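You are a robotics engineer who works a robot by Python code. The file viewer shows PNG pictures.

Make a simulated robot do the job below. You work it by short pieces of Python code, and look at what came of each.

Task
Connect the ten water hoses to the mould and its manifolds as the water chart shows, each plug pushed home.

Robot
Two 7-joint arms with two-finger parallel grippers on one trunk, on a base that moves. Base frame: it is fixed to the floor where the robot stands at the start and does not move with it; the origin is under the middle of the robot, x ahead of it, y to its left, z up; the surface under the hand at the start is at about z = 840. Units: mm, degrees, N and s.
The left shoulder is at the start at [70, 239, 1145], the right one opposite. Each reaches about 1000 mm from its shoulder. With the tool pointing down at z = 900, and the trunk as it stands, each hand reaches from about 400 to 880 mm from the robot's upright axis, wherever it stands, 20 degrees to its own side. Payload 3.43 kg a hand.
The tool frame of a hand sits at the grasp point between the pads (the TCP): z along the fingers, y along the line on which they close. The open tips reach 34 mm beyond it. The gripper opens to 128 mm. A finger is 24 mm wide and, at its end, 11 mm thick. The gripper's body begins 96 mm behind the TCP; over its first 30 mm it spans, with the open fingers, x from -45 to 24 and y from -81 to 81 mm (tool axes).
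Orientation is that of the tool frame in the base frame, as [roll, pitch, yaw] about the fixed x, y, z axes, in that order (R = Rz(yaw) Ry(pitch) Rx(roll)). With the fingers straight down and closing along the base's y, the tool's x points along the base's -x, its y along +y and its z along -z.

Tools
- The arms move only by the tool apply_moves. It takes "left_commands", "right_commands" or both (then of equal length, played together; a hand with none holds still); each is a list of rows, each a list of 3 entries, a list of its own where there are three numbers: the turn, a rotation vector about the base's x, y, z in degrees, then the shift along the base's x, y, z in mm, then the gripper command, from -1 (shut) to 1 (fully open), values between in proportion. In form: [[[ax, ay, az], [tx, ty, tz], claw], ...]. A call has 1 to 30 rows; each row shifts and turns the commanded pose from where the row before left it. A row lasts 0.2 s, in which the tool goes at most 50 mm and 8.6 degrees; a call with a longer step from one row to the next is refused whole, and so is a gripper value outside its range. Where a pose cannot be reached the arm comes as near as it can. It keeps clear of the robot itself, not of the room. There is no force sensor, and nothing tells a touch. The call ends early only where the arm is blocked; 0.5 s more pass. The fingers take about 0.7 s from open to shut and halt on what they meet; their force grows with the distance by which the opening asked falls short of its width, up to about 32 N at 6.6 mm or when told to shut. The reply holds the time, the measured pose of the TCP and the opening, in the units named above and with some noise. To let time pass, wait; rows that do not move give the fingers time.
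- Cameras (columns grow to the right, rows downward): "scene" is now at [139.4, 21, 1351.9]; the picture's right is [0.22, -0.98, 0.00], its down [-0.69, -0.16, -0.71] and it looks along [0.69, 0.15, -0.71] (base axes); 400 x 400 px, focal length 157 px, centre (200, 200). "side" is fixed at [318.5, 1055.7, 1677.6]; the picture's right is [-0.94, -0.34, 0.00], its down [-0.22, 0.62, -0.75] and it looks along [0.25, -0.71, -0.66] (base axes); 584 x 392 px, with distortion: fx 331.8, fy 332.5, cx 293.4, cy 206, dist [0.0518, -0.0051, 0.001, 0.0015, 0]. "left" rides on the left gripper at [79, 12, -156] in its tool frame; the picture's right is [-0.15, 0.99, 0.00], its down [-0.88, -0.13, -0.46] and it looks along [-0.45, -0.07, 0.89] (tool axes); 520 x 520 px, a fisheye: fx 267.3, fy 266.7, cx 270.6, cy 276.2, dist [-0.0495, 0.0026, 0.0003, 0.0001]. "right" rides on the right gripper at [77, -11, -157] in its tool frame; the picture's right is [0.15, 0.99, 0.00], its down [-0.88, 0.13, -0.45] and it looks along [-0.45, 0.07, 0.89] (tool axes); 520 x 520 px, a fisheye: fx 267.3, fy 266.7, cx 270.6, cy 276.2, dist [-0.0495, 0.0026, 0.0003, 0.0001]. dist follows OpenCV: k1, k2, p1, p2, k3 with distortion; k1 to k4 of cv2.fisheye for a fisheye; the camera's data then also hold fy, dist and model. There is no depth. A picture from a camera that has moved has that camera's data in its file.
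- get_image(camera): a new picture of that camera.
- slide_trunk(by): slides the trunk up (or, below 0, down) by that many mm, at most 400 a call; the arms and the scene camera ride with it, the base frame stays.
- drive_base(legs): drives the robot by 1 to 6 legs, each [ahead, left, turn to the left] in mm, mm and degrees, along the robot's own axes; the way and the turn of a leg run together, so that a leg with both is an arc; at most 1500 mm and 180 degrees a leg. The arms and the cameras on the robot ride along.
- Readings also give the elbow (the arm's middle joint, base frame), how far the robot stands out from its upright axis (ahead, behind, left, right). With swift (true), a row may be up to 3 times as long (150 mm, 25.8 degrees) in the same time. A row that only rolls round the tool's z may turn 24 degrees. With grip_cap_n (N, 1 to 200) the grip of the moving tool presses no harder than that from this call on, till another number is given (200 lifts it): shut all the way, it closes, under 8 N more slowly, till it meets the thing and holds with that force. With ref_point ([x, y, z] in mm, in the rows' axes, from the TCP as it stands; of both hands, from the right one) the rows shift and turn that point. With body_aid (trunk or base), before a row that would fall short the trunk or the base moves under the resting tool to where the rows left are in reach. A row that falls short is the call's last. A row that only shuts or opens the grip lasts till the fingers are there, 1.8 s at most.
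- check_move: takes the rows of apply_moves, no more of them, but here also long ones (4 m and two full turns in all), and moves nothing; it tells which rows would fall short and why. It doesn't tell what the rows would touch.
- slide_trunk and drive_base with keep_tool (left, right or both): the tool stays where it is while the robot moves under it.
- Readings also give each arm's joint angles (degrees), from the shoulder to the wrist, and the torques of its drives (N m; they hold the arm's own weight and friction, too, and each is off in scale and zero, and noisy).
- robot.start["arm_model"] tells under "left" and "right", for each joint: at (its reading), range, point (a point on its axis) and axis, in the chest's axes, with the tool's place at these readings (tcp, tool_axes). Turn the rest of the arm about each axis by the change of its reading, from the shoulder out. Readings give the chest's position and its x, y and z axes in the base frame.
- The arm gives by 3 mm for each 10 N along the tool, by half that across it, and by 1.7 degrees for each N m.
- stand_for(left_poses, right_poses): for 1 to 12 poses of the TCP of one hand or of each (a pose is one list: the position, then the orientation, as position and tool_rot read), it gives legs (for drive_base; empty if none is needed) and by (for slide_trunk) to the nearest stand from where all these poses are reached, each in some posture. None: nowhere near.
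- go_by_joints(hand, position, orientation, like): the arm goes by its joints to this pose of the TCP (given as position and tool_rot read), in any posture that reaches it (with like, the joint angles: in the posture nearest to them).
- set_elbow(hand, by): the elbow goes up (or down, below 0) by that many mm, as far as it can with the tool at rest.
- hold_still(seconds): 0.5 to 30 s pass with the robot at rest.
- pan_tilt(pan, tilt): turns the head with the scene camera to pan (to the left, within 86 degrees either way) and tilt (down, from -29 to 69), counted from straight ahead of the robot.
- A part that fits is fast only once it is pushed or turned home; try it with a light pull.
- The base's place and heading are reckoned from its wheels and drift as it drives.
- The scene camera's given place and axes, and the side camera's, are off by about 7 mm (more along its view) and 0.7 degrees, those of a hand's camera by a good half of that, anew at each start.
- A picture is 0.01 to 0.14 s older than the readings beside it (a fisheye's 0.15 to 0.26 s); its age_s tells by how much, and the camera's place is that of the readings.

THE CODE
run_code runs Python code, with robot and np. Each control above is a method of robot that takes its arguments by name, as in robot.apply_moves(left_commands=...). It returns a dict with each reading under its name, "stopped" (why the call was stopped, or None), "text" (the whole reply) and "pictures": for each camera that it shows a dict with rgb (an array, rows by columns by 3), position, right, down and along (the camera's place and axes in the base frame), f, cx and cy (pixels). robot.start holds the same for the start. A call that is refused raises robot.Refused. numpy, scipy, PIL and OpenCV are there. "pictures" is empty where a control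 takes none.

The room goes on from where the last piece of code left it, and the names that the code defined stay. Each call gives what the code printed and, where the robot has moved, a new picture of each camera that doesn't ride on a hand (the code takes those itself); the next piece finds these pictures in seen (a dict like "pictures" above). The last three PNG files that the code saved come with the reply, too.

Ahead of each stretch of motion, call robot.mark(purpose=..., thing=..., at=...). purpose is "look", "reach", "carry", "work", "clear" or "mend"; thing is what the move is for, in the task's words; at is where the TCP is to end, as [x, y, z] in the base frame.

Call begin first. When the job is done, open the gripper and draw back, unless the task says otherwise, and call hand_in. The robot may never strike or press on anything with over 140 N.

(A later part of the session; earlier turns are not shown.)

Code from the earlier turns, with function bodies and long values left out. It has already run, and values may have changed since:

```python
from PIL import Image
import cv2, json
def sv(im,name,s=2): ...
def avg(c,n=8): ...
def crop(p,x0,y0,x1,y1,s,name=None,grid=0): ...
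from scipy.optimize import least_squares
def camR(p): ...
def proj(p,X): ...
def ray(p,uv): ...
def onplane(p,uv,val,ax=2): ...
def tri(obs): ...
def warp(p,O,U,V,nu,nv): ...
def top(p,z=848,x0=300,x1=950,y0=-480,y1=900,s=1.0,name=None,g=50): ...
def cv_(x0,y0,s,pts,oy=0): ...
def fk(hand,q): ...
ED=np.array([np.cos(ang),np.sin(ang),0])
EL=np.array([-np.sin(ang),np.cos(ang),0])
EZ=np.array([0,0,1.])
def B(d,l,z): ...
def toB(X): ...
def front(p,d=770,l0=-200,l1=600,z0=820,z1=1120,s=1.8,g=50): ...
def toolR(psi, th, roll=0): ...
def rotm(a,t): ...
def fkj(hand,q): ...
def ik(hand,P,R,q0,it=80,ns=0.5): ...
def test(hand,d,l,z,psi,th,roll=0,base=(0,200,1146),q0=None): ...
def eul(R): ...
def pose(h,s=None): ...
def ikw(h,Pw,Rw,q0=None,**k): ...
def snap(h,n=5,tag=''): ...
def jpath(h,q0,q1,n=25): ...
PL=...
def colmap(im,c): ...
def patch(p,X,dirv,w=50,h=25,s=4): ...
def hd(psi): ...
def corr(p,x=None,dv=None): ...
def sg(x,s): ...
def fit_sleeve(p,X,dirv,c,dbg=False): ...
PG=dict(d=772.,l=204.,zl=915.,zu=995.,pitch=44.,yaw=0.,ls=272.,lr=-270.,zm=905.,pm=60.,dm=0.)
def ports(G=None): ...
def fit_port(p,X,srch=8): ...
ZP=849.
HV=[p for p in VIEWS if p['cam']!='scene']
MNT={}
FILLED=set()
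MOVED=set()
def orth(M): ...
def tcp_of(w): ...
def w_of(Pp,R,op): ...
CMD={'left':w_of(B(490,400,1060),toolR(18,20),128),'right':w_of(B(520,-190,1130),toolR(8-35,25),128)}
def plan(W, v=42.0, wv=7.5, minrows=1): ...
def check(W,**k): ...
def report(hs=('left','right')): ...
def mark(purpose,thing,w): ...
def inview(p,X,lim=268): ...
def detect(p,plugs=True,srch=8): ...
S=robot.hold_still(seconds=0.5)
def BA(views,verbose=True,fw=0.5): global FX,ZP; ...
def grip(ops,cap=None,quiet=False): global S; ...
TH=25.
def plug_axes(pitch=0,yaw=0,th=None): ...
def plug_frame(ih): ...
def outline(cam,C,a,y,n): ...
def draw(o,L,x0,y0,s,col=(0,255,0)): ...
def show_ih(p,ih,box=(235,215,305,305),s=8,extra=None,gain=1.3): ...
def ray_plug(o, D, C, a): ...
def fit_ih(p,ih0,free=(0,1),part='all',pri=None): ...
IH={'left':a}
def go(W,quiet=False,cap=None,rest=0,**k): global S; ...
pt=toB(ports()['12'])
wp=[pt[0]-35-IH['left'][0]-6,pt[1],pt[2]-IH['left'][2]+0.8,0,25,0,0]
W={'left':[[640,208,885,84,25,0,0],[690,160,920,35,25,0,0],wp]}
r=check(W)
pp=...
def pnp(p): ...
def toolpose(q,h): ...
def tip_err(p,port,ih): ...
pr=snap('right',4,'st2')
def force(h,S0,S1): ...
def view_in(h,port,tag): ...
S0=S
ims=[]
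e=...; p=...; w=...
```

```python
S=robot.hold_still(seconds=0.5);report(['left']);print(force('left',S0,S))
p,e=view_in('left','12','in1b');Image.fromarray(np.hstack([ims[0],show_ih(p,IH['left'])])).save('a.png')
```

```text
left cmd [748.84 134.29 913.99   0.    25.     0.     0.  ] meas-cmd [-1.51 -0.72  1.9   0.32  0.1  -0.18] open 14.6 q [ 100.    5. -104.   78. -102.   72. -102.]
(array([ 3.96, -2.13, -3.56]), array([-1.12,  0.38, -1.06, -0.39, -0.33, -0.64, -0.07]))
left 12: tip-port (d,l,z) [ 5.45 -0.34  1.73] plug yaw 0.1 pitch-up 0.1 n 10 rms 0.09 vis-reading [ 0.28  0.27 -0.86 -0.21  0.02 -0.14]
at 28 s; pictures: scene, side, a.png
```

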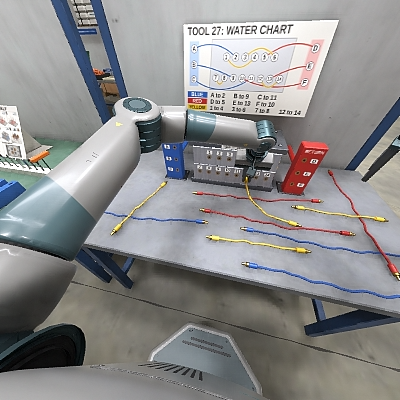

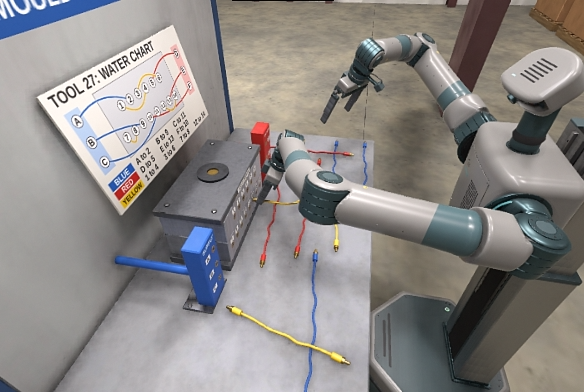

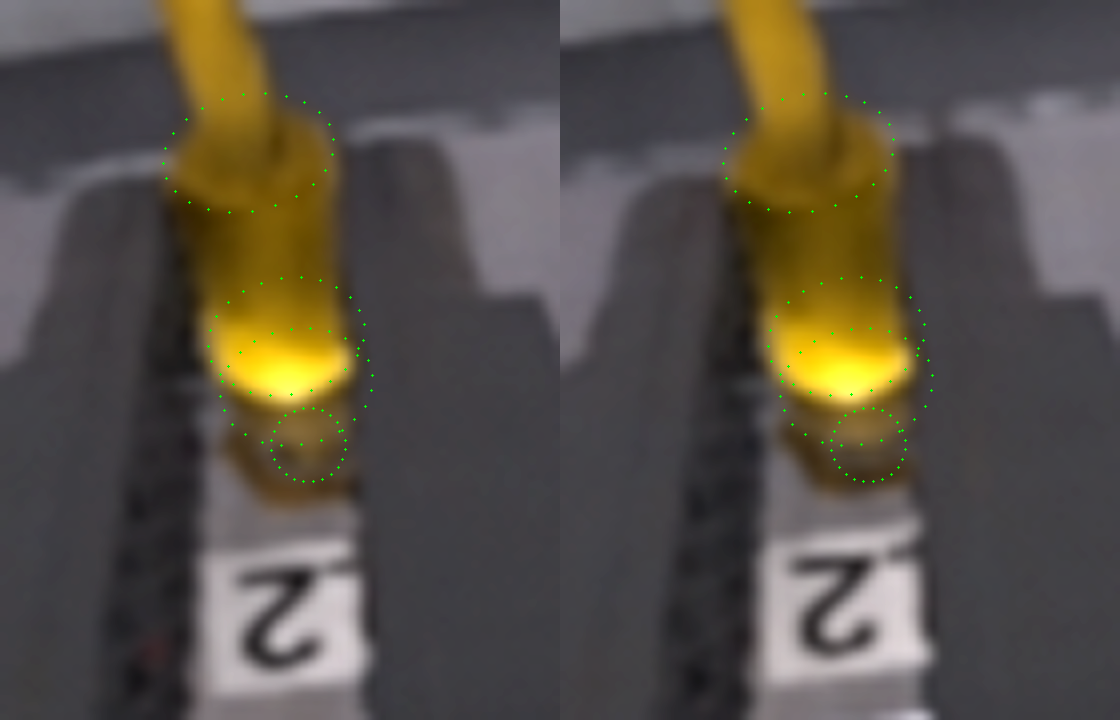

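```python
IH['left']=np.array([0.5,0,-0.5,0,0])
w=CMD['left'].copy();w[0]+=8;w[2]+=1.0
go({'left':[w]},v=4,rest=2);print(force('left',S0,S));p,e=view_in('left','12','in2');ims=[show_ih(p,IH['left'])]
pr=snap('right',4,'st2')
Image.fromarray(np.hstack([ims[0],crop(pr,460,170,520,260,8)])).save('a.png')
```

```text
t 28.9 rows 6
left cmd [756.84 134.29 914.99   0.    25.     0.     0.  ] meas-cmd [-3.05  0.82  1.5  -0.08 -0.5   0.27] open 14.6 q [ 100.    4. -104.   76. -101.   72. -104.]
(array([10.86, -3.86, -2.48]), array([ 1.33,  2.06, -0.76, -1.99, -1.71, -1.48, -0.04]))
left 12: tip-port (d,l,z) [11.78 -0.48  0.48] plug yaw -0.2 pitch-up -0.4 n 10 rms 0.08 vis-reading [-1.14 -1.02 -1.11 -0.16  0.07 -0.22]
at 29 s; pictures: scene, side, a.png
```

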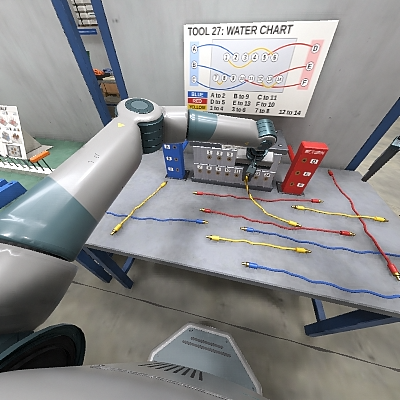

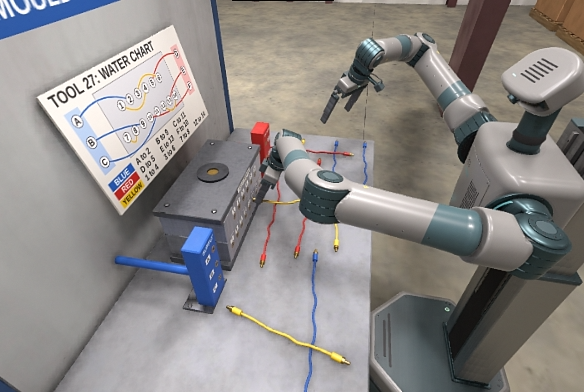

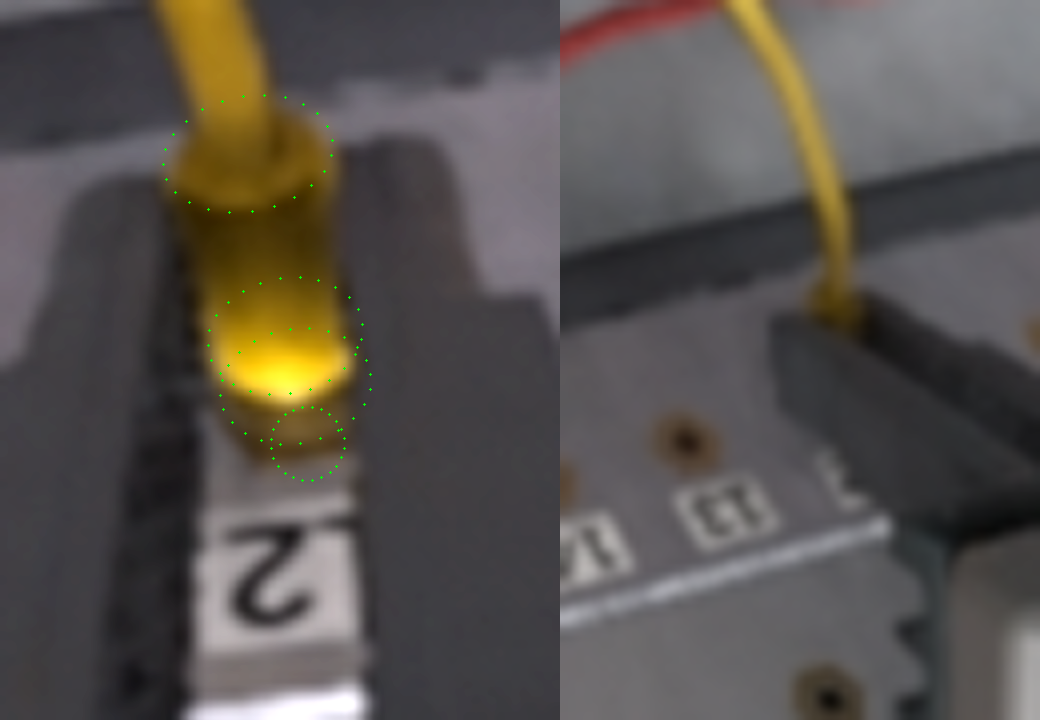

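```python
w=CMD['left'].copy();w[0]+=3
go({'left':[w]},v=2,rest=2);print(force('left',S0,S));p,e=view_in('left','12','in3');ims.append(show_ih(p,IH['left']))
Image.fromarray(np.hstack(ims)).save('a.png')
```

```text
t 30.3 rows 6
left cmd [759.84 134.29 914.99   0.    25.     0.     0.  ] meas-cmd [-6.13 -0.87  0.88 -0.22 -0.6   0.18] open 14.6 q [ 100.    4. -104.   75. -101.   72. -105.]
(array([12.89, -3.63, -2.03]), array([ 2.  ,  1.69, -0.74, -3.34, -2.15, -1.51, -0.08]))
left 12: tip-port (d,l,z) [13.48 -0.45  0.43] plug yaw -0.3 pitch-up -0.5 n 10 rms 0.08 vis-reading [ 0.63  0.75 -0.49 -0.12  0.07 -0.08]
at 30 s; pictures: scene, side, a.png
```

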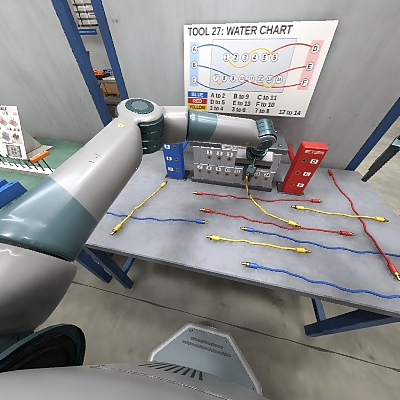

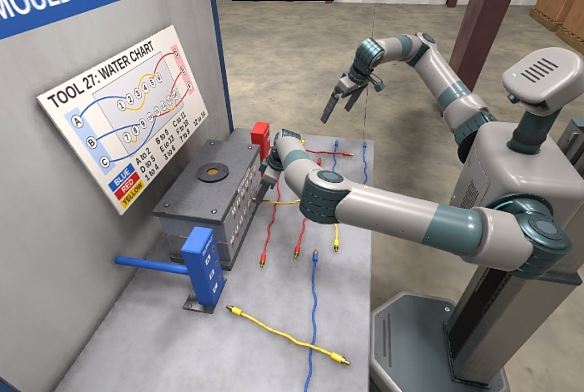

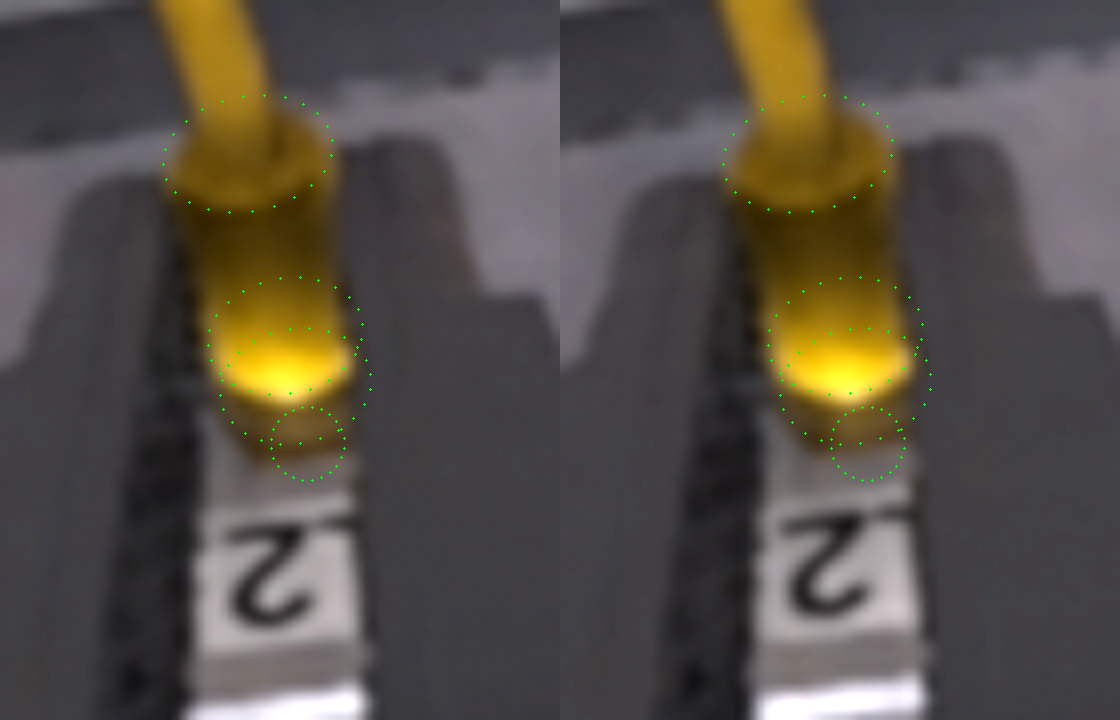

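```python
w=CMD['left'].copy();w[0]+=3
go({'left':[w]},v=3,rest=2);print(force('left',S0,S));p,e=view_in('left','12','in4');ims.append(show_ih(p,IH['left']))
Image.fromarray(np.hstack(ims[-2:])).save('a.png')
```

```text
t 31.2 rows 4
left cmd [762.84 134.29 914.99   0.    25.     0.     0.  ] meas-cmd [-9.14 -0.89  1.02 -0.22 -1.    0.18] open 14.5 q [ 100.    4. -104.   74. -101.   72. -106.]
(array([21.82, -5.53, -2.03]), array([ 3.83,  3.27, -0.57, -5.81, -3.81, -2.5 , -0.08]))
left 12: tip-port (d,l,z) [13.51 -0.43  0.35] plug yaw -0.3 pitch-up -1.0 n 10 rms 0.09 vis-reading [ 0.67  0.77 -0.43 -0.07  0.02  0.02]
at 31 s; pictures: scene, side, a.png
```

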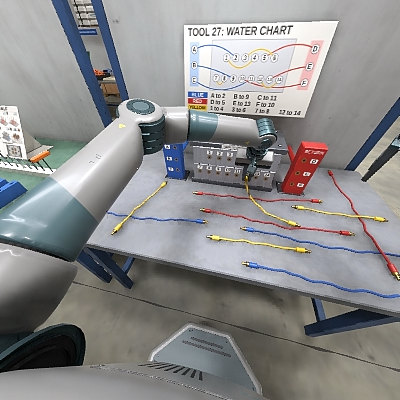

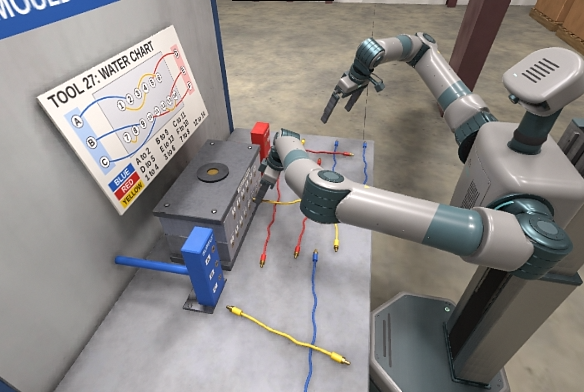

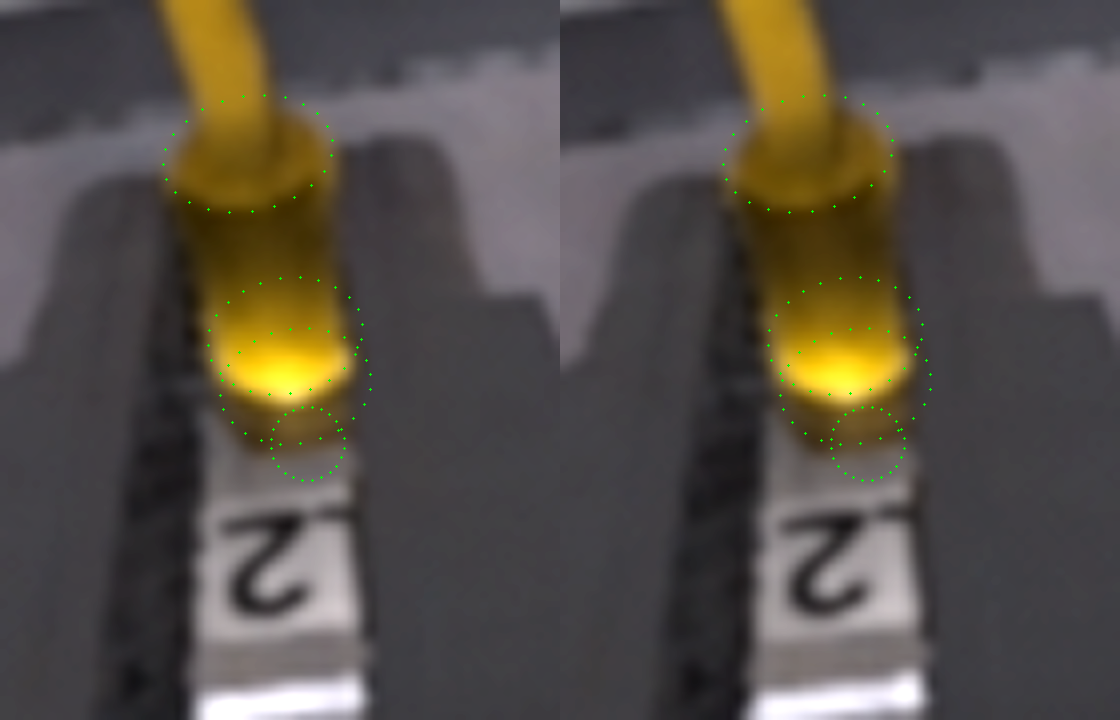

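```python
w=CMD['left'].copy();w[0]=752.5;w[2]+=0.5
go({'left':[w]},v=6,rest=2);print(force('left',S0,S));p,e=view_in('left','12','pull');ims.append(show_ih(p,IH['left']))
Image.fromarray(np.hstack(ims[-2:])).save('a.png')
```

```text
t 32.5 rows 6
left cmd [752.5  134.29 915.49   0.    25.     0.     0.  ] meas-cmd [ 1.47 -0.89  0.53 -0.26  0.3   0.09] open 14.5 q [ 100.    4. -104.   77. -102.   72. -103.]
(array([-4.  , -1.25,  0.12]), array([-0.09, -0.75,  0.06,  2.09,  0.87, -0.17,  0.01]))
left 12: tip-port (d,l,z) [13.51 -0.36  0.45] plug yaw -0.3 pitch-up 0.2 n 10 rms 0.07 vis-reading [ 0.4   0.87 -1.06 -0.08 -0.1  -0.1 ]
at 33 s; pictures: scene, side, a.png
```

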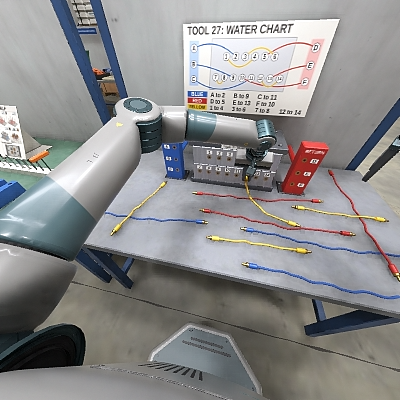

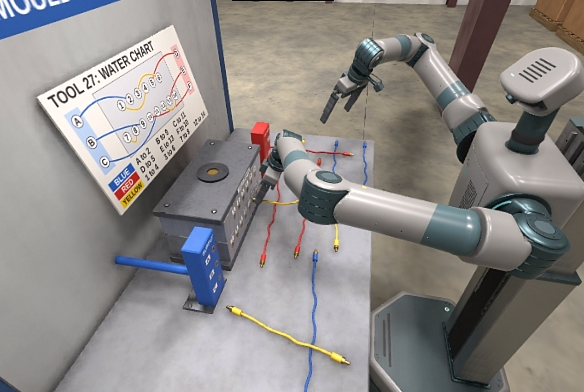

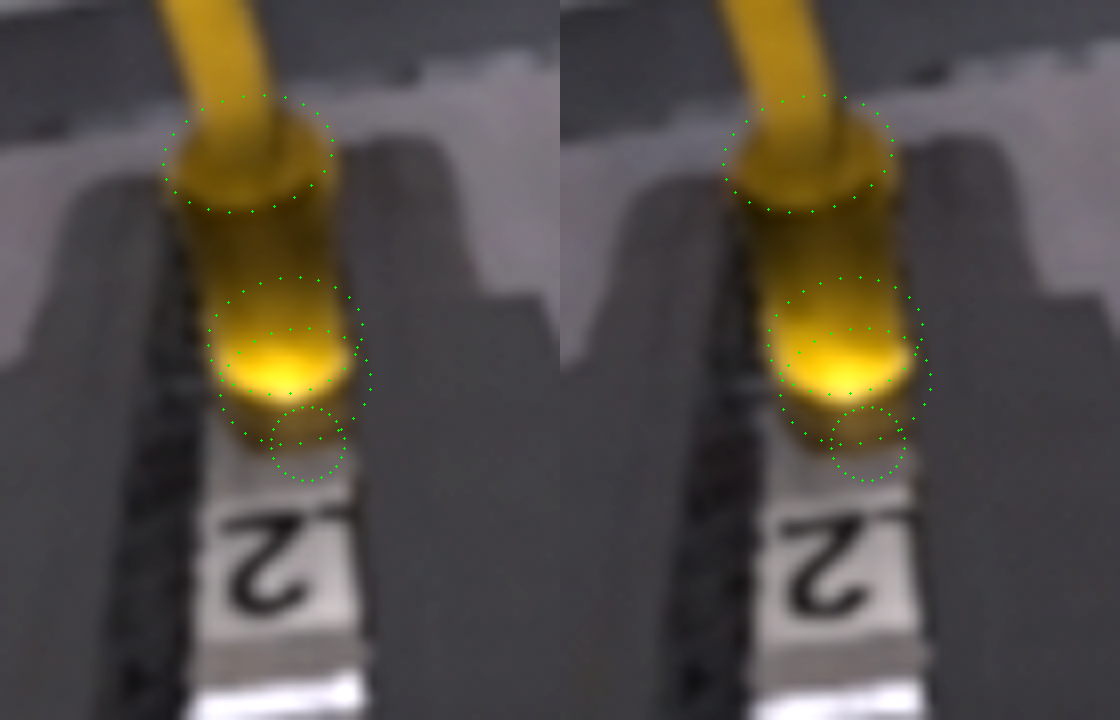

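```python
FILLED.add('12')
def topB(p,d0,d1,l0,l1,s=2.,z=None,g=50,name=None):
    z=ZP if z is None else z
    o=warp(p,B(d1,l1,z),-EL/s,-ED/s,int((l1-l0)*s),int((d1-d0)*s)).copy()
    for y in range(int(np.ceil(l0/g)*g),int(l1),g):
        X=int((l1-y)*s);cv2.putText(o,str(y),(X-12,12),0,0.4,(0,255,0),1)
        for x in range(int(np.ceil(d0/g)*g),int(d1),g): cv2.circle(o,(X,int((d1-x)*s)),1,(0,255,0),-1)
    for x in range(int(np.ceil(d0/g)*g),int(d1),g): cv2.putText(o,str(x),(2,int((d1-x)*s)+4),0,0.4,(0,255,0),1)
    if name: Image.fromarray(o).save(name)
    return o
pr=snap('right',4,'st2')
topB(corr(pr),500,800,-280,120,3,g=20,name='a.png')
```

```text
at 33 s; pictures: a.png
```

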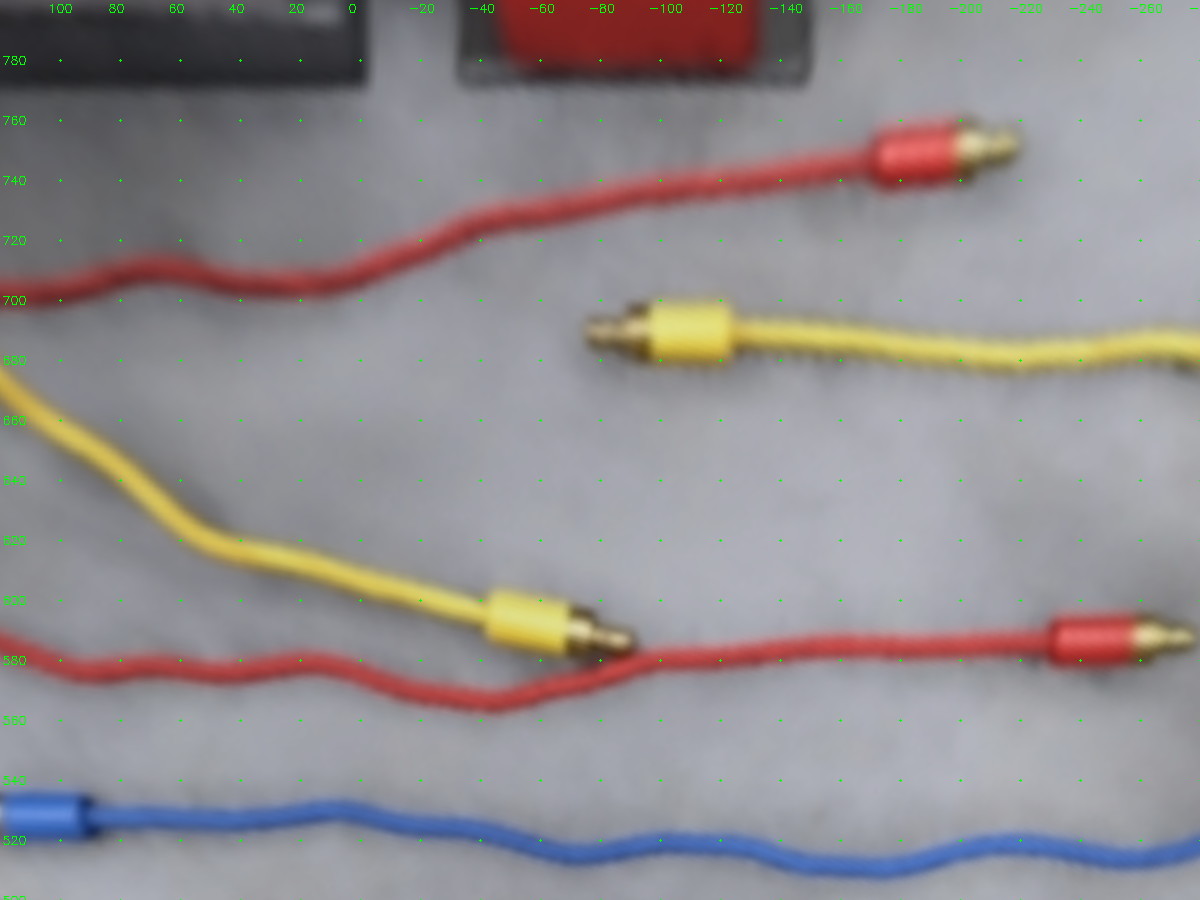

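```python
def hand_pts(op=30):
    L=[]
    for y in np.linspace(-53,53,7):
        for z in(-108,-125,-142):
            for x in(-12,12): L.append((x,y,z,13))
    for z in(-118,-135):
        for y in(-12,12): L.append((-33,y,z,13))
    for sg_ in(-1,1):
        for z in np.linspace(-90,26,9):
            for x in(-4,4): L.append((x,sg_*(max(op,15)/2+8),z,8.5))
    L+=[(0,0,-170,45),(0,0,-200,42),(0,0,-236,52),(55,0,-170,14),(82,0,-163,22)]
    return np.array(L,float)
def boxes():
    d,l=PG['d'],PG['l']
    return {'mould':((d,l-185,840),(d+200,l+185,1060)),'top':((d-8,l-200,1040),(d+210,l+200,1064)),'foot':((d-8,l-200,840),(d+210,l+200,866)),
     'sup':((d,l+247,840),(d+62,l+334,1082)),'ret':((d,l-334,840),(d+62,l-247,1082)),'wall':((1000,-520,840),(1100,920,2000))}
def arm_spheres(h,w,q0):
    Pp,R=tcp_of(w);hp=hand_pts(w[6]);X=hp[:,:3]@R.T+Pp;r=hp[:,3]
    q,e,m,pts=ikw(h,Pp,R,q0,it=14,ns=0.3)
    fa=np.array([pts[3]+(pts[5]-pts[3])*t for t in np.linspace(0,.9,7)]+[pts[1]+(pts[3]-pts[1])*t for t in(.5,.75)])
    return toB(np.vstack([X,fa])),np.r_[r,[58]*4,[48]*3,60,60],q,e,m
def clear(W,**k):
    o=plan(W,**k);N=len(list(o.values())[0][1]);q={h:S[h+'_joint angles'] for h in CMD};best={}
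    def upd(key,v,i):
        if key not in best or v<best[key][0]: best[key]=(round(float(v),1),i)
    for i in range(N):
        sp={}
        for h in CMD:
            if h not in o and i>0: sp[h]=last[h];continue
            X,r,q[h],e,m=arm_spheres(h,o[h][1][i] if h in o else CMD[h],q[h]);sp[h]=(X,r)
            if h in o:
                upd(h+' jointmargin',m if e<1 else -e,i)
                for nm,(lo,hi) in boxes().items():
                    dd=np.linalg.norm(np.maximum(np.maximum(np.array(lo)-X,X-np.array(hi)),0),axis=1)-r
                    if dd.min()<25: upd(h+' '+nm,dd.min(),i)
        last=sp
        upd('arms',(np.linalg.norm(sp['left'][0][:,None]-sp['right'][0][None],axis=2)-sp['left'][1][:,None]-sp['right'][1][None]).min(),i)
    print('N',N-1,best);return best
def safe(W,**k):
    b=clear(W,**k);r=check(W,**k);return 'every row' in r['text']
def locate(p,d,l,psi,c,z=None):
    z=ZP if z is None else z;q=corr(p)
    for i in range(2):
        f=fit_sleeve(q,B(d,l,z),hd(psi),c);X=toB(onplane(q,[f['uv'],f['uv2']],z));d,l=X[0][:2]
        a=np.degrees(np.arctan2(*(X[1]-X[0])[[1,0]]));psi=psi+(a-psi+180)%360-180
    print('plug at %.1f %.1f psi %.1f rms %.2f'%(d,l,psi,f['rms']));return d,l,psi
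d,l,psi=locate(pr,592,-55,-101,'y');print(PL['R1l'])
CMD['left'][6]=28
W={'left':[[728,140,975,3,25,0,28],[670,270,1000,45,25,0,36],[683,400,975,75,25,0,40]],
   'right':[[540,-175,1060,-48,25,0,100],[570,-110,980,-80,25,0,50],[d,l,ZP+45,psi,25,0,23]]}
safe(W)
CMD['left'][6]=0
```

```text
plug at 591.5 -56.5 psi -102.8 rms 0.15
('r', 689.4270613270253, 336.2597968954661, 97)
N 14 {'left jointmargin': (21.9, 14), 'left mould': (10.2, 0), 'right jointmargin': (15.4, 0), 'arms': (80.9, 9)}
14 rows: every row is in reach
at 33 s; pictures: scene, side
```

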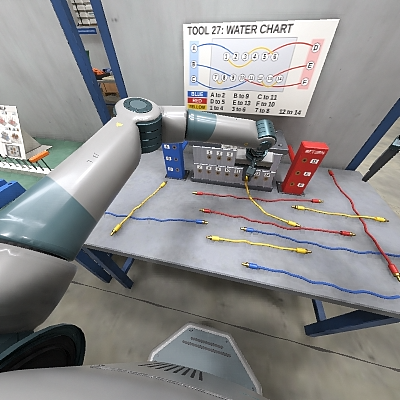

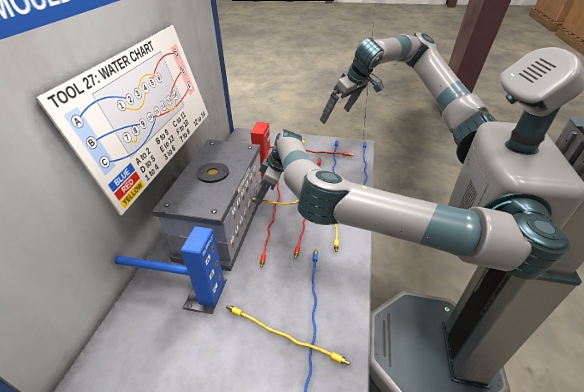

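```python
d1,l1,ps1=locate(HV[2+1],*PL['R1l'][1:],'r')
CMD['left'][6]=28
W={'left':[[728,140,975,3,25,0,28],[680,265,975,50,25,0,34],[d1,l1,ZP+45,ps1,25,0,36]],
   'right':[[540,-175,1060,-48,25,0,100],[570,-110,980,-80,25,0,50],[d,l,ZP+45,psi,25,0,23]]}
b=clear(W);ok=safe(W)
if ok and b['arms'][0]>40:
    mark('clear','yellow hose, plug in port 12',CMD['left']);grip({'left':28},quiet=True)
    mark('reach','yellow hose, free plug',W['right'][-1]);go(W,rest=2)
    pr=snap('right',4,'hovY1r');pl=snap('left',4,'hovR1l')
    for p in(pr,pl): detect(p);p['loose']=1.5;HV.append(p);print(list(p['obs']))
    sv(pr['rgb'],'a.png',2);sv(pl['rgb'],'b.png',2)
```

```text
plug at 689.7 335.0 psi 95.6 rms 0.15
N 17 {'left jointmargin': (20.4, 17), 'left mould': (10.2, 0), 'right jointmargin': (15.4, 0), 'arms': (58.3, 13), 'left top': (5.2, 17)}
N 17 {'left jointmargin': (20.4, 17), 'left mould': (10.2, 0), 'right jointmargin': (15.4, 0), 'arms': (58.3, 13), 'left top': (5.2, 17)}
17 rows: every row is in reach
t 37.7 rows 19
left cmd [689.65 335.01 892.92  95.55  25.     0.    36.  ] meas-cmd [ 0.15  0.72  0.38 -0.3   0.2  -0.09] open 35.3 q [ 100.   11. -110.   73.  -86.   98.  -26.]
right cmd [ 591.52  -56.49  892.92 -102.76   25.      0.     23.  ] meas-cmd [-0.27  0.14 -0.04 -0.18  0.1  -0.09] open 22.9 q [ 104.   30. -111.  100.  -86.   99.  -11.]
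['F', 'E', 'Y2r', 'Y3l']
['2', '7', '8', '9', '10', 'R1l', 'R2l', 'Y2l', 'B1r', 'Y4f']
at 38 s; pictures: scene, side, a.png, b.png
```

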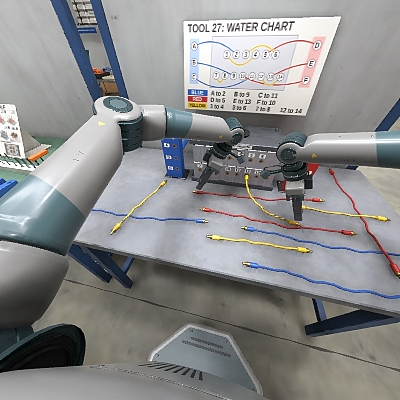

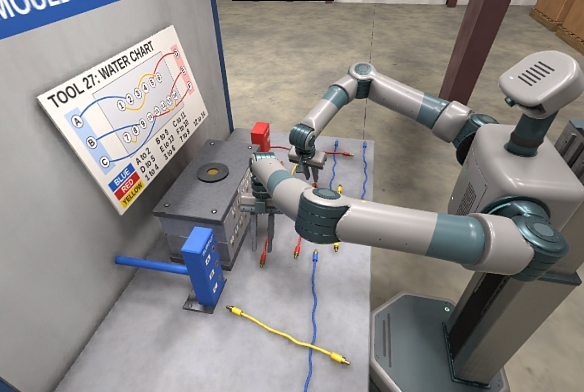

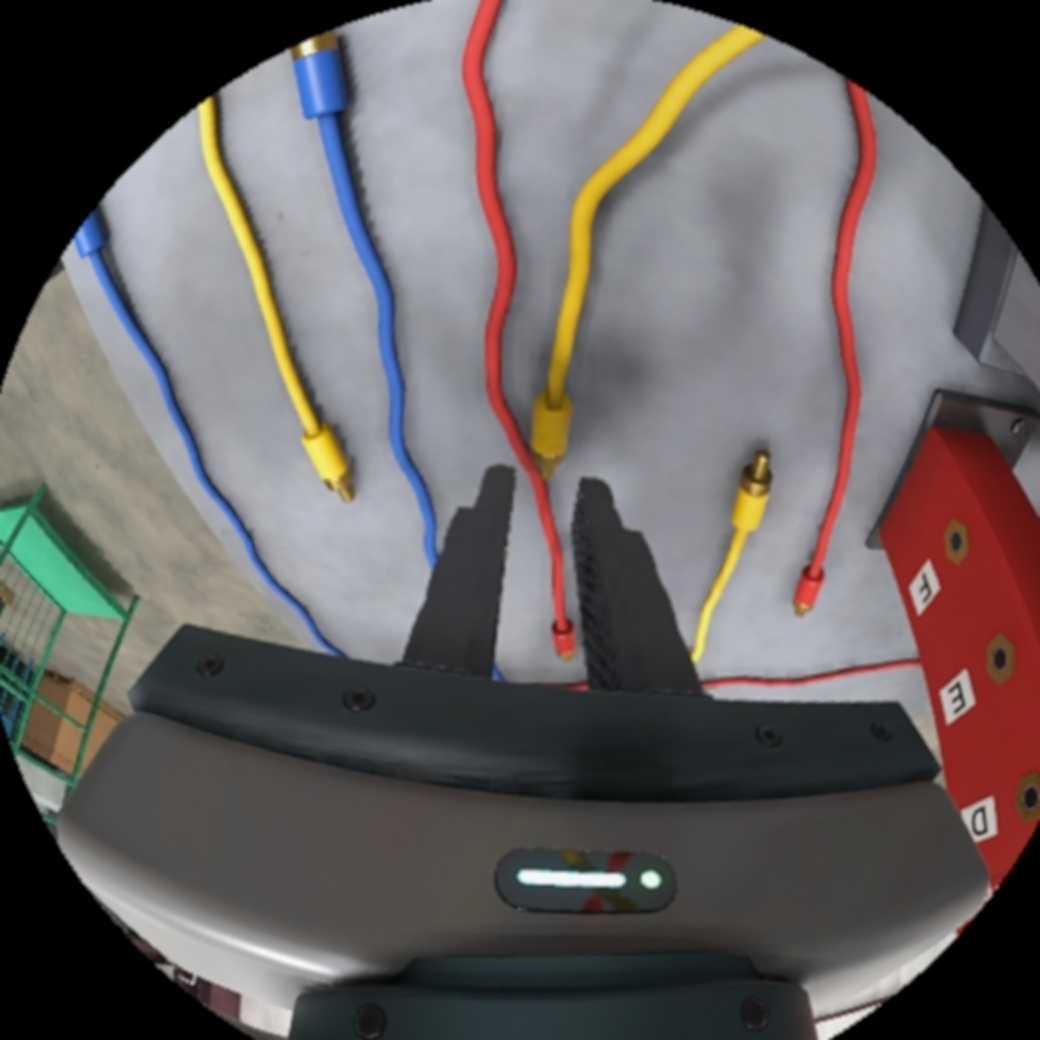

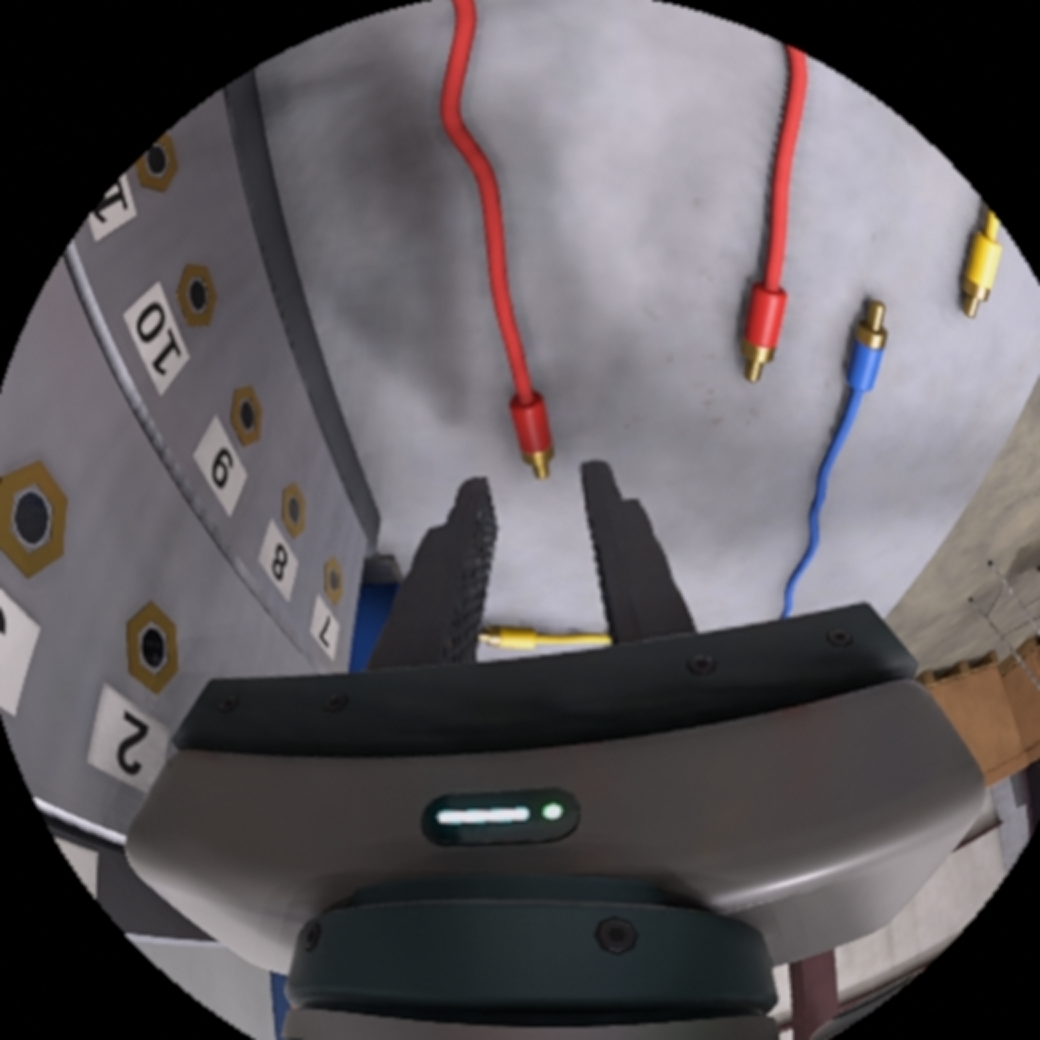

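```python
HV[5]['loose']=2.5
BA(HV)
d,l,psi=locate(pr,d,l,psi,'y');d1,l1,ps1=locate(pl,d1,l1,ps1,'r')
o=topB(corr(pr),540,640,-120,0,8,g=10)
for sg_ in(-1,1):
    a=hd(psi);n=np.cross(EZ,a);c=B(d,l,0)+n*1.5
    pts=[toB(c+a*u+n*sg_*v) for u,v in((-10,12),(14,12),(14,23),(-10,23))]
    cv2.polylines(o,[np.array([[(0-p[1])*8,(640-p[0])*8] for p in pts],np.int32)],True,(0,255,255),1)
Image.fromarray(o).save('a.png')
crop(pr,235,170,320,280,8,'b.png',10)
```

```text
cal [ 1.46  6.31 -6.3   0.18  0.03 -0.13] [-1.42  1.6   3.39  0.2  -0.03 -0.04] sd [0.45 0.51 0.79 0.1  0.11 0.1  0.68 0.74 0.87 0.18 0.17 0.11]
d=776.05(0.54) l=200.45(0.55) zl=913.79(0.79) zu=993.94(0.78) pitch=44.00(0.04) yaw=-0.06(0.13) ls=270.42(0.66) lr=-269.91(0.39) zm=903.95(0.83) pm=60.03(0.09) dm=-0.33(0.44) ZP 847.57 0.84 tip [34.14  0.95  3.67  0.96]
left afterdrive [-0.89  0.33  0.81  0.1   0.06 -0.2 ] n 5 rms 0.15 {}
right afterdrive [-3.06  0.69  0.67 -0.12 -0.12 -0.03] n 24 rms 0.27 {'B3l': [-1.6, 0.1]}
right standby [ 0.18 -0.35  0.37 -0.03 -0.01  0.05] n 18 rms 0.11 {}
left way [ 0.82 -0.35  1.05 -0.03 -0.01 -0.06] n 21 rms 0.52 {'B2l': [2.5, -0.2], 'B3l': [1.3, -0.3], 'B1r': [1.4, -0.0]}
left hoverY1l-b [ 0.56 -0.01 -1.03  0.03 -0.06 -0.01] n 9 rms 0.11 {}
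left pre12 [-0.39  0.14 -1.15 -0.1  -0.24 -0.05] n 11 rms 0.13 {}
right hovY1r [ 0.5   0.18  0.    0.04 -0.08 -0.04] n 4 rms 0.08 {}
left hovR1l [ 0.24  0.76 -0.27  0.06 -0.07  0.03] n 10 rms 0.41 {'B1r': [0.3, -1.6]}
left fing [0. 0. 0. 0. 0. 0.] n 7 rms 0.32 {3: [-0.7, -0.9]}
right fing [0. 0. 0. 0. 0. 0.] n 4 rms 0.18 {}
plug at 589.1 -57.4 psi -100.1 rms 0.07
plug at 689.2 335.0 psi 96.6 rms 0.12
at 38 s; pictures: a.png, b.png
```

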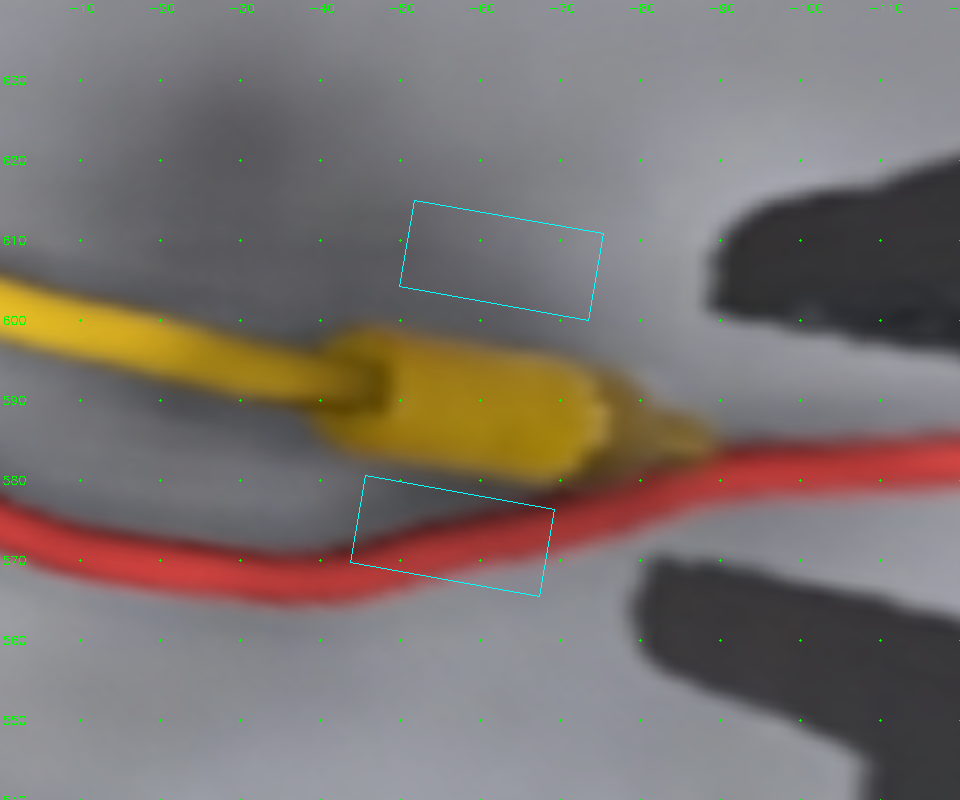

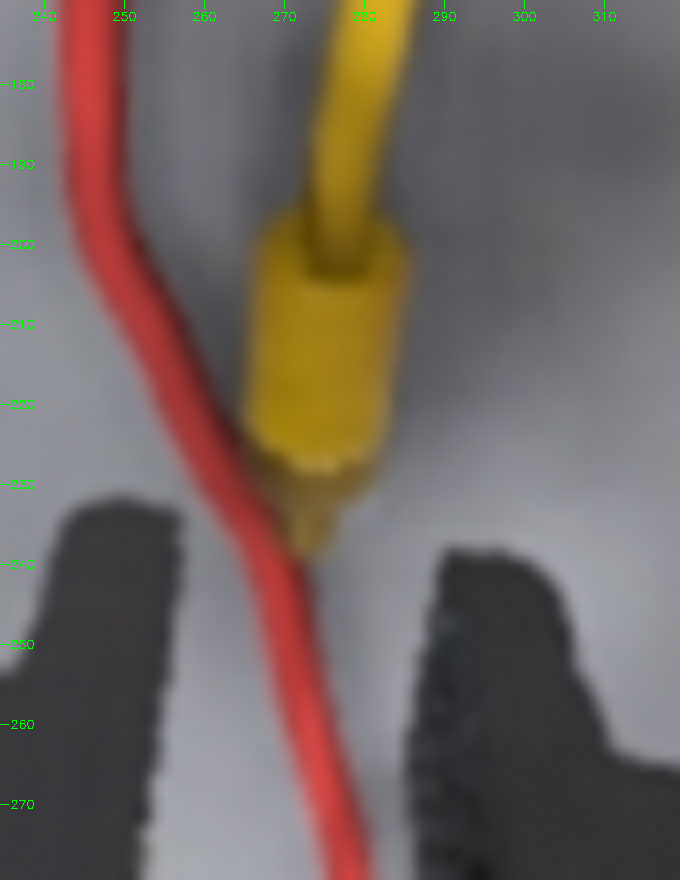

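```python
def at_plug(d,l,psi,back,side,z,op):
    a=np.radians(psi);return [d-back*np.cos(a)-side*np.sin(a),l-back*np.sin(a)+side*np.cos(a),z,psi,TH,0,op]
ZG=847.6
w1=at_plug(d,l,psi,12,2.5,ZG+14,23);w2=at_plug(d,l,psi,12,2.5,ZG+0.5,23);w3=at_plug(d,l,psi,4,10,ZG,23)
mark('reach','yellow hose, free plug',w3)
go({'right':[w1,w2]},v=14,quiet=True);go({'right':[w3]},v=6,rest=1)
pa=snap('right',2,'down')
grip({'right':0})
pg=snap('right',4,'grip')
Image.fromarray(np.hstack([crop(pa,230,190,320,300,7,None,10),crop(pg,230,190,320,300,7,None,10)])).save('a.png')
```

```text
t 40.4 rows 5
right cmd [ 599.64  -55.21  847.6  -100.12   25.      0.     23.  ] meas-cmd [ 0.04 -0.18  0.07 -0.33  0.   -0.09] open 22.9 q [ 100.   30. -112.   98.  -90.   96.  -13.]
t 41.0
right cmd [ 599.64  -55.21  847.6  -100.12   25.      0.      0.  ] meas-cmd [-0.51 -0.21 -0.13  0.25  0.   -0.36] open 14.5 q [ 100.   30. -112.   98.  -90.   96.  -14.]
at 41 s; pictures: scene, side, a.png
```

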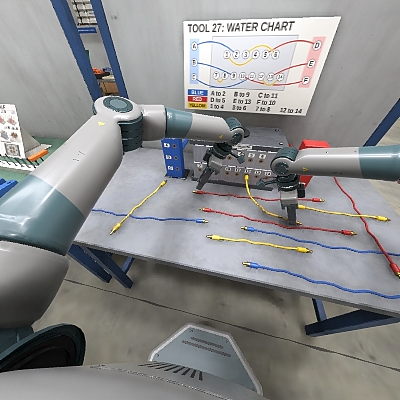

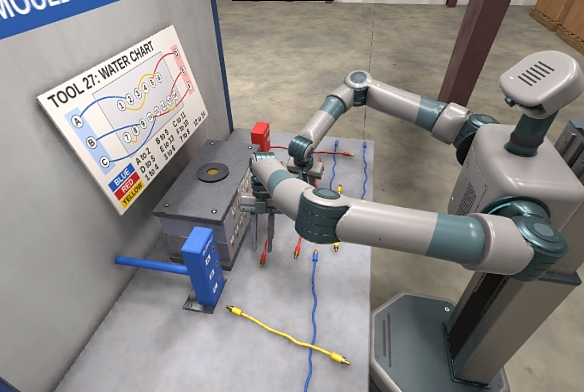

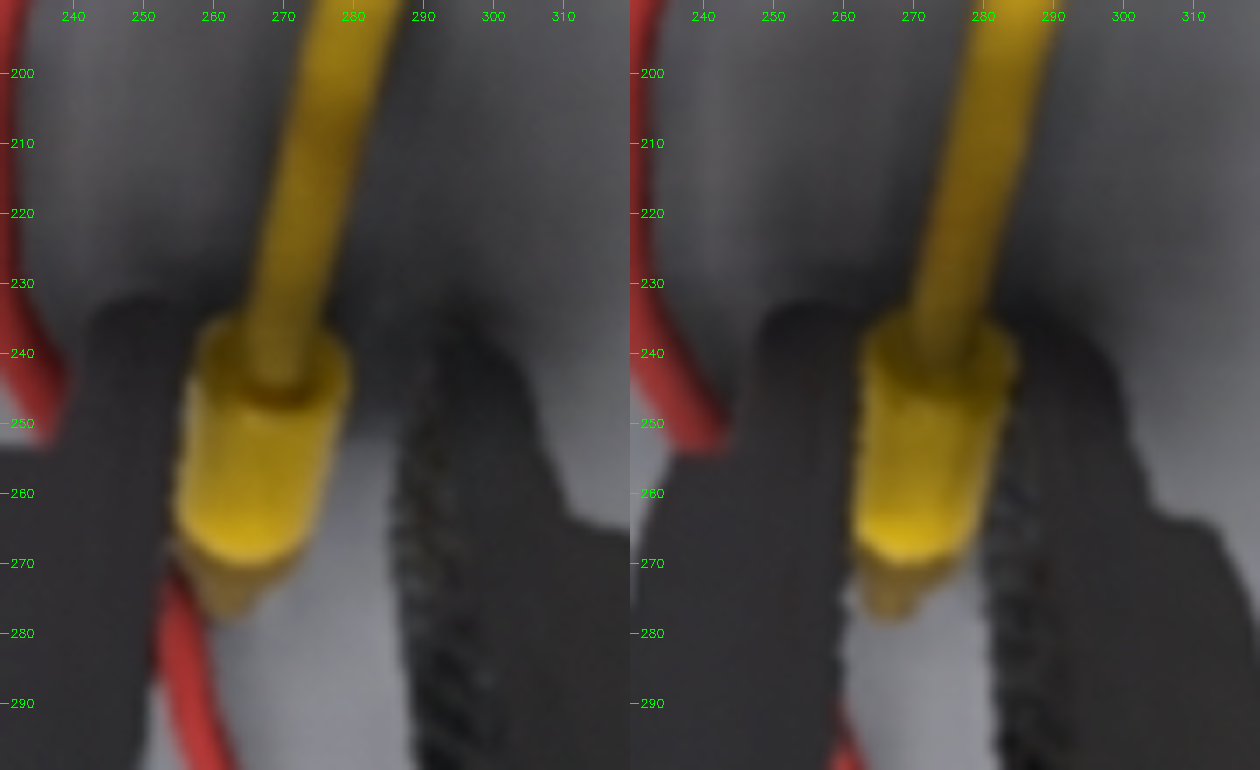

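```python
wm=w_of(*pose('right'),0);ih=np.array([3,0,ZP-0.8-wm[2],0,0])
a,c=fit_ih(pg,ih);print(a,c)
b,c=fit_ih(pg,a,free=(0,1,3));print(b,c)
Image.fromarray(np.hstack([show_ih(pg,a,gain=1.6),show_ih(pg,b,gain=1.6)])).save('a.png')
IH['right']=a
def pre(h,port,gap=5.,roll=0.):
    ih=IH[h];w=np.array([0,0,0,-ih[4],TH+ih[3],roll,0.]);Pp,R=tcp_of(w);C,a,y,n=plug_frame(ih)
    T=toB(Pp+R@(C+35*a));w[:3]=toB(ports()[port])-T-[gap,0,0];return w
wp=pre('right','14');print(wp)
W={'right':[[606,-52,885,-92,25,0,0],[680,10,922,-38,25,0,0],wp]}
safe(W)
```

```text
[ 4.82  0.65 -0.7   0.    0.  ] 9.99435229155213
[ 4.7   0.64 -0.7   1.19  0.  ] 9.918945599421772
[731.08  45.8  914.49  -0.    25.     0.     0.  ]
N 15 {'right jointmargin': (20.3, 1), 'arms': (51.9, 15)}
15 rows: every row is in reach
at 41 s; pictures: scene, side, a.png
```

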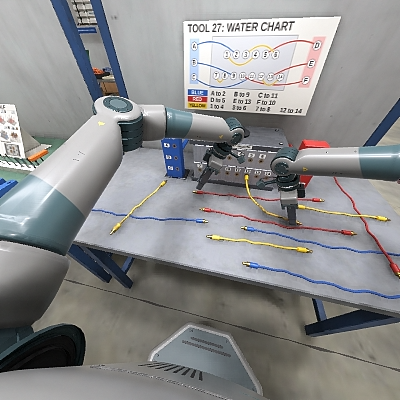

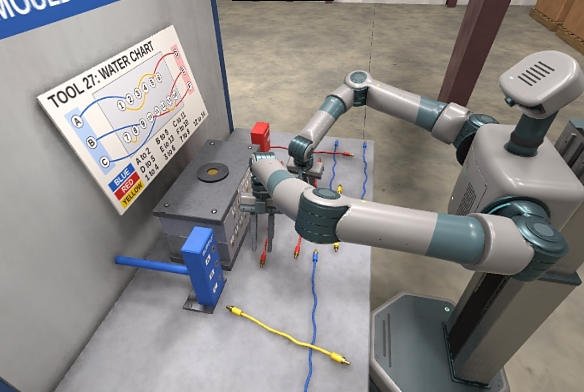

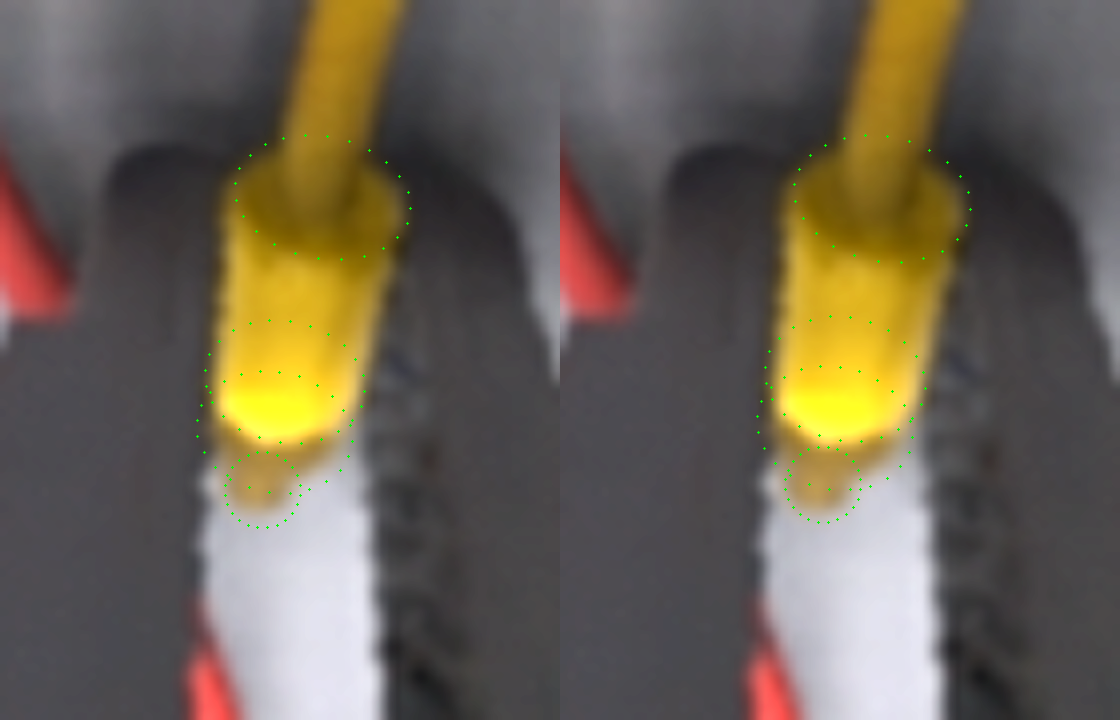

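```python
IH['right']=np.array([4.3,0.35,-0.1,2.0,0])
def safe(W,env=3,arms=20,**k):
    b=clear(W,**k);r=check(W,**k)
    ok='every row' in r['text'] and b['arms'][0]>arms and all(v[0]>env or v[1]==0 for kk,v in b.items() if kk!='arms' and 'joint' not in kk)
    if not ok: print('NOT SAFE')
    return ok
def look_pre(h,port):
    p=snap(h,4,'pre'+port);row=detect(p,plugs=False);p['obs'].pop(port,None);p['loose']=1.5;HV.append(p)
    e,q=tip_err(p,port,IH[h]);t=np.linspace(0,2*np.pi,49)[:,None];X=ports()[port]
    ex=[proj(q,X+r*(np.cos(t)*EL+np.sin(t)*EZ)) for r in(4.5,10)]
    return p,e,show_ih(p,IH[h],extra=ex)
wp=pre('right','14');W={'right':[[606,-52,885,-92,25,0,0],[680,10,922,-38,25,0,0],wp]}
if safe(W):
    mark('carry','yellow hose, plug to port 14',wp);go(W,rest=2)
    pp,e,im=look_pre('right','14');sv(pp['rgb'],'a.png',2);Image.fromarray(im).save('b.png');print(list(pp['obs']))
```

```text
N 15 {'right jointmargin': (20.3, 1), 'arms': (52.2, 15)}
15 rows: every row is in reach
t 44.8 rows 17
right cmd [731.6   46.1  913.74  -0.    27.     0.     0.  ] meas-cmd [-0.43 -0.5  -0.63  0.15  0.    0.09] open 14.4 q [ 104.   32. -109.  100. -107.   67. -106.]
right 14: tip-port (d,l,z) [-4.12 -0.21 -0.62] plug yaw 0.2 pitch-up -0.0 n 7 rms 0.06 vis-reading [ 1.32  0.13  0.02  0.07 -0.01  0.07]
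['2', '7', '8', '9', '10', '11', 'F']
at 45 s; pictures: scene, side, a.png, b.png
```

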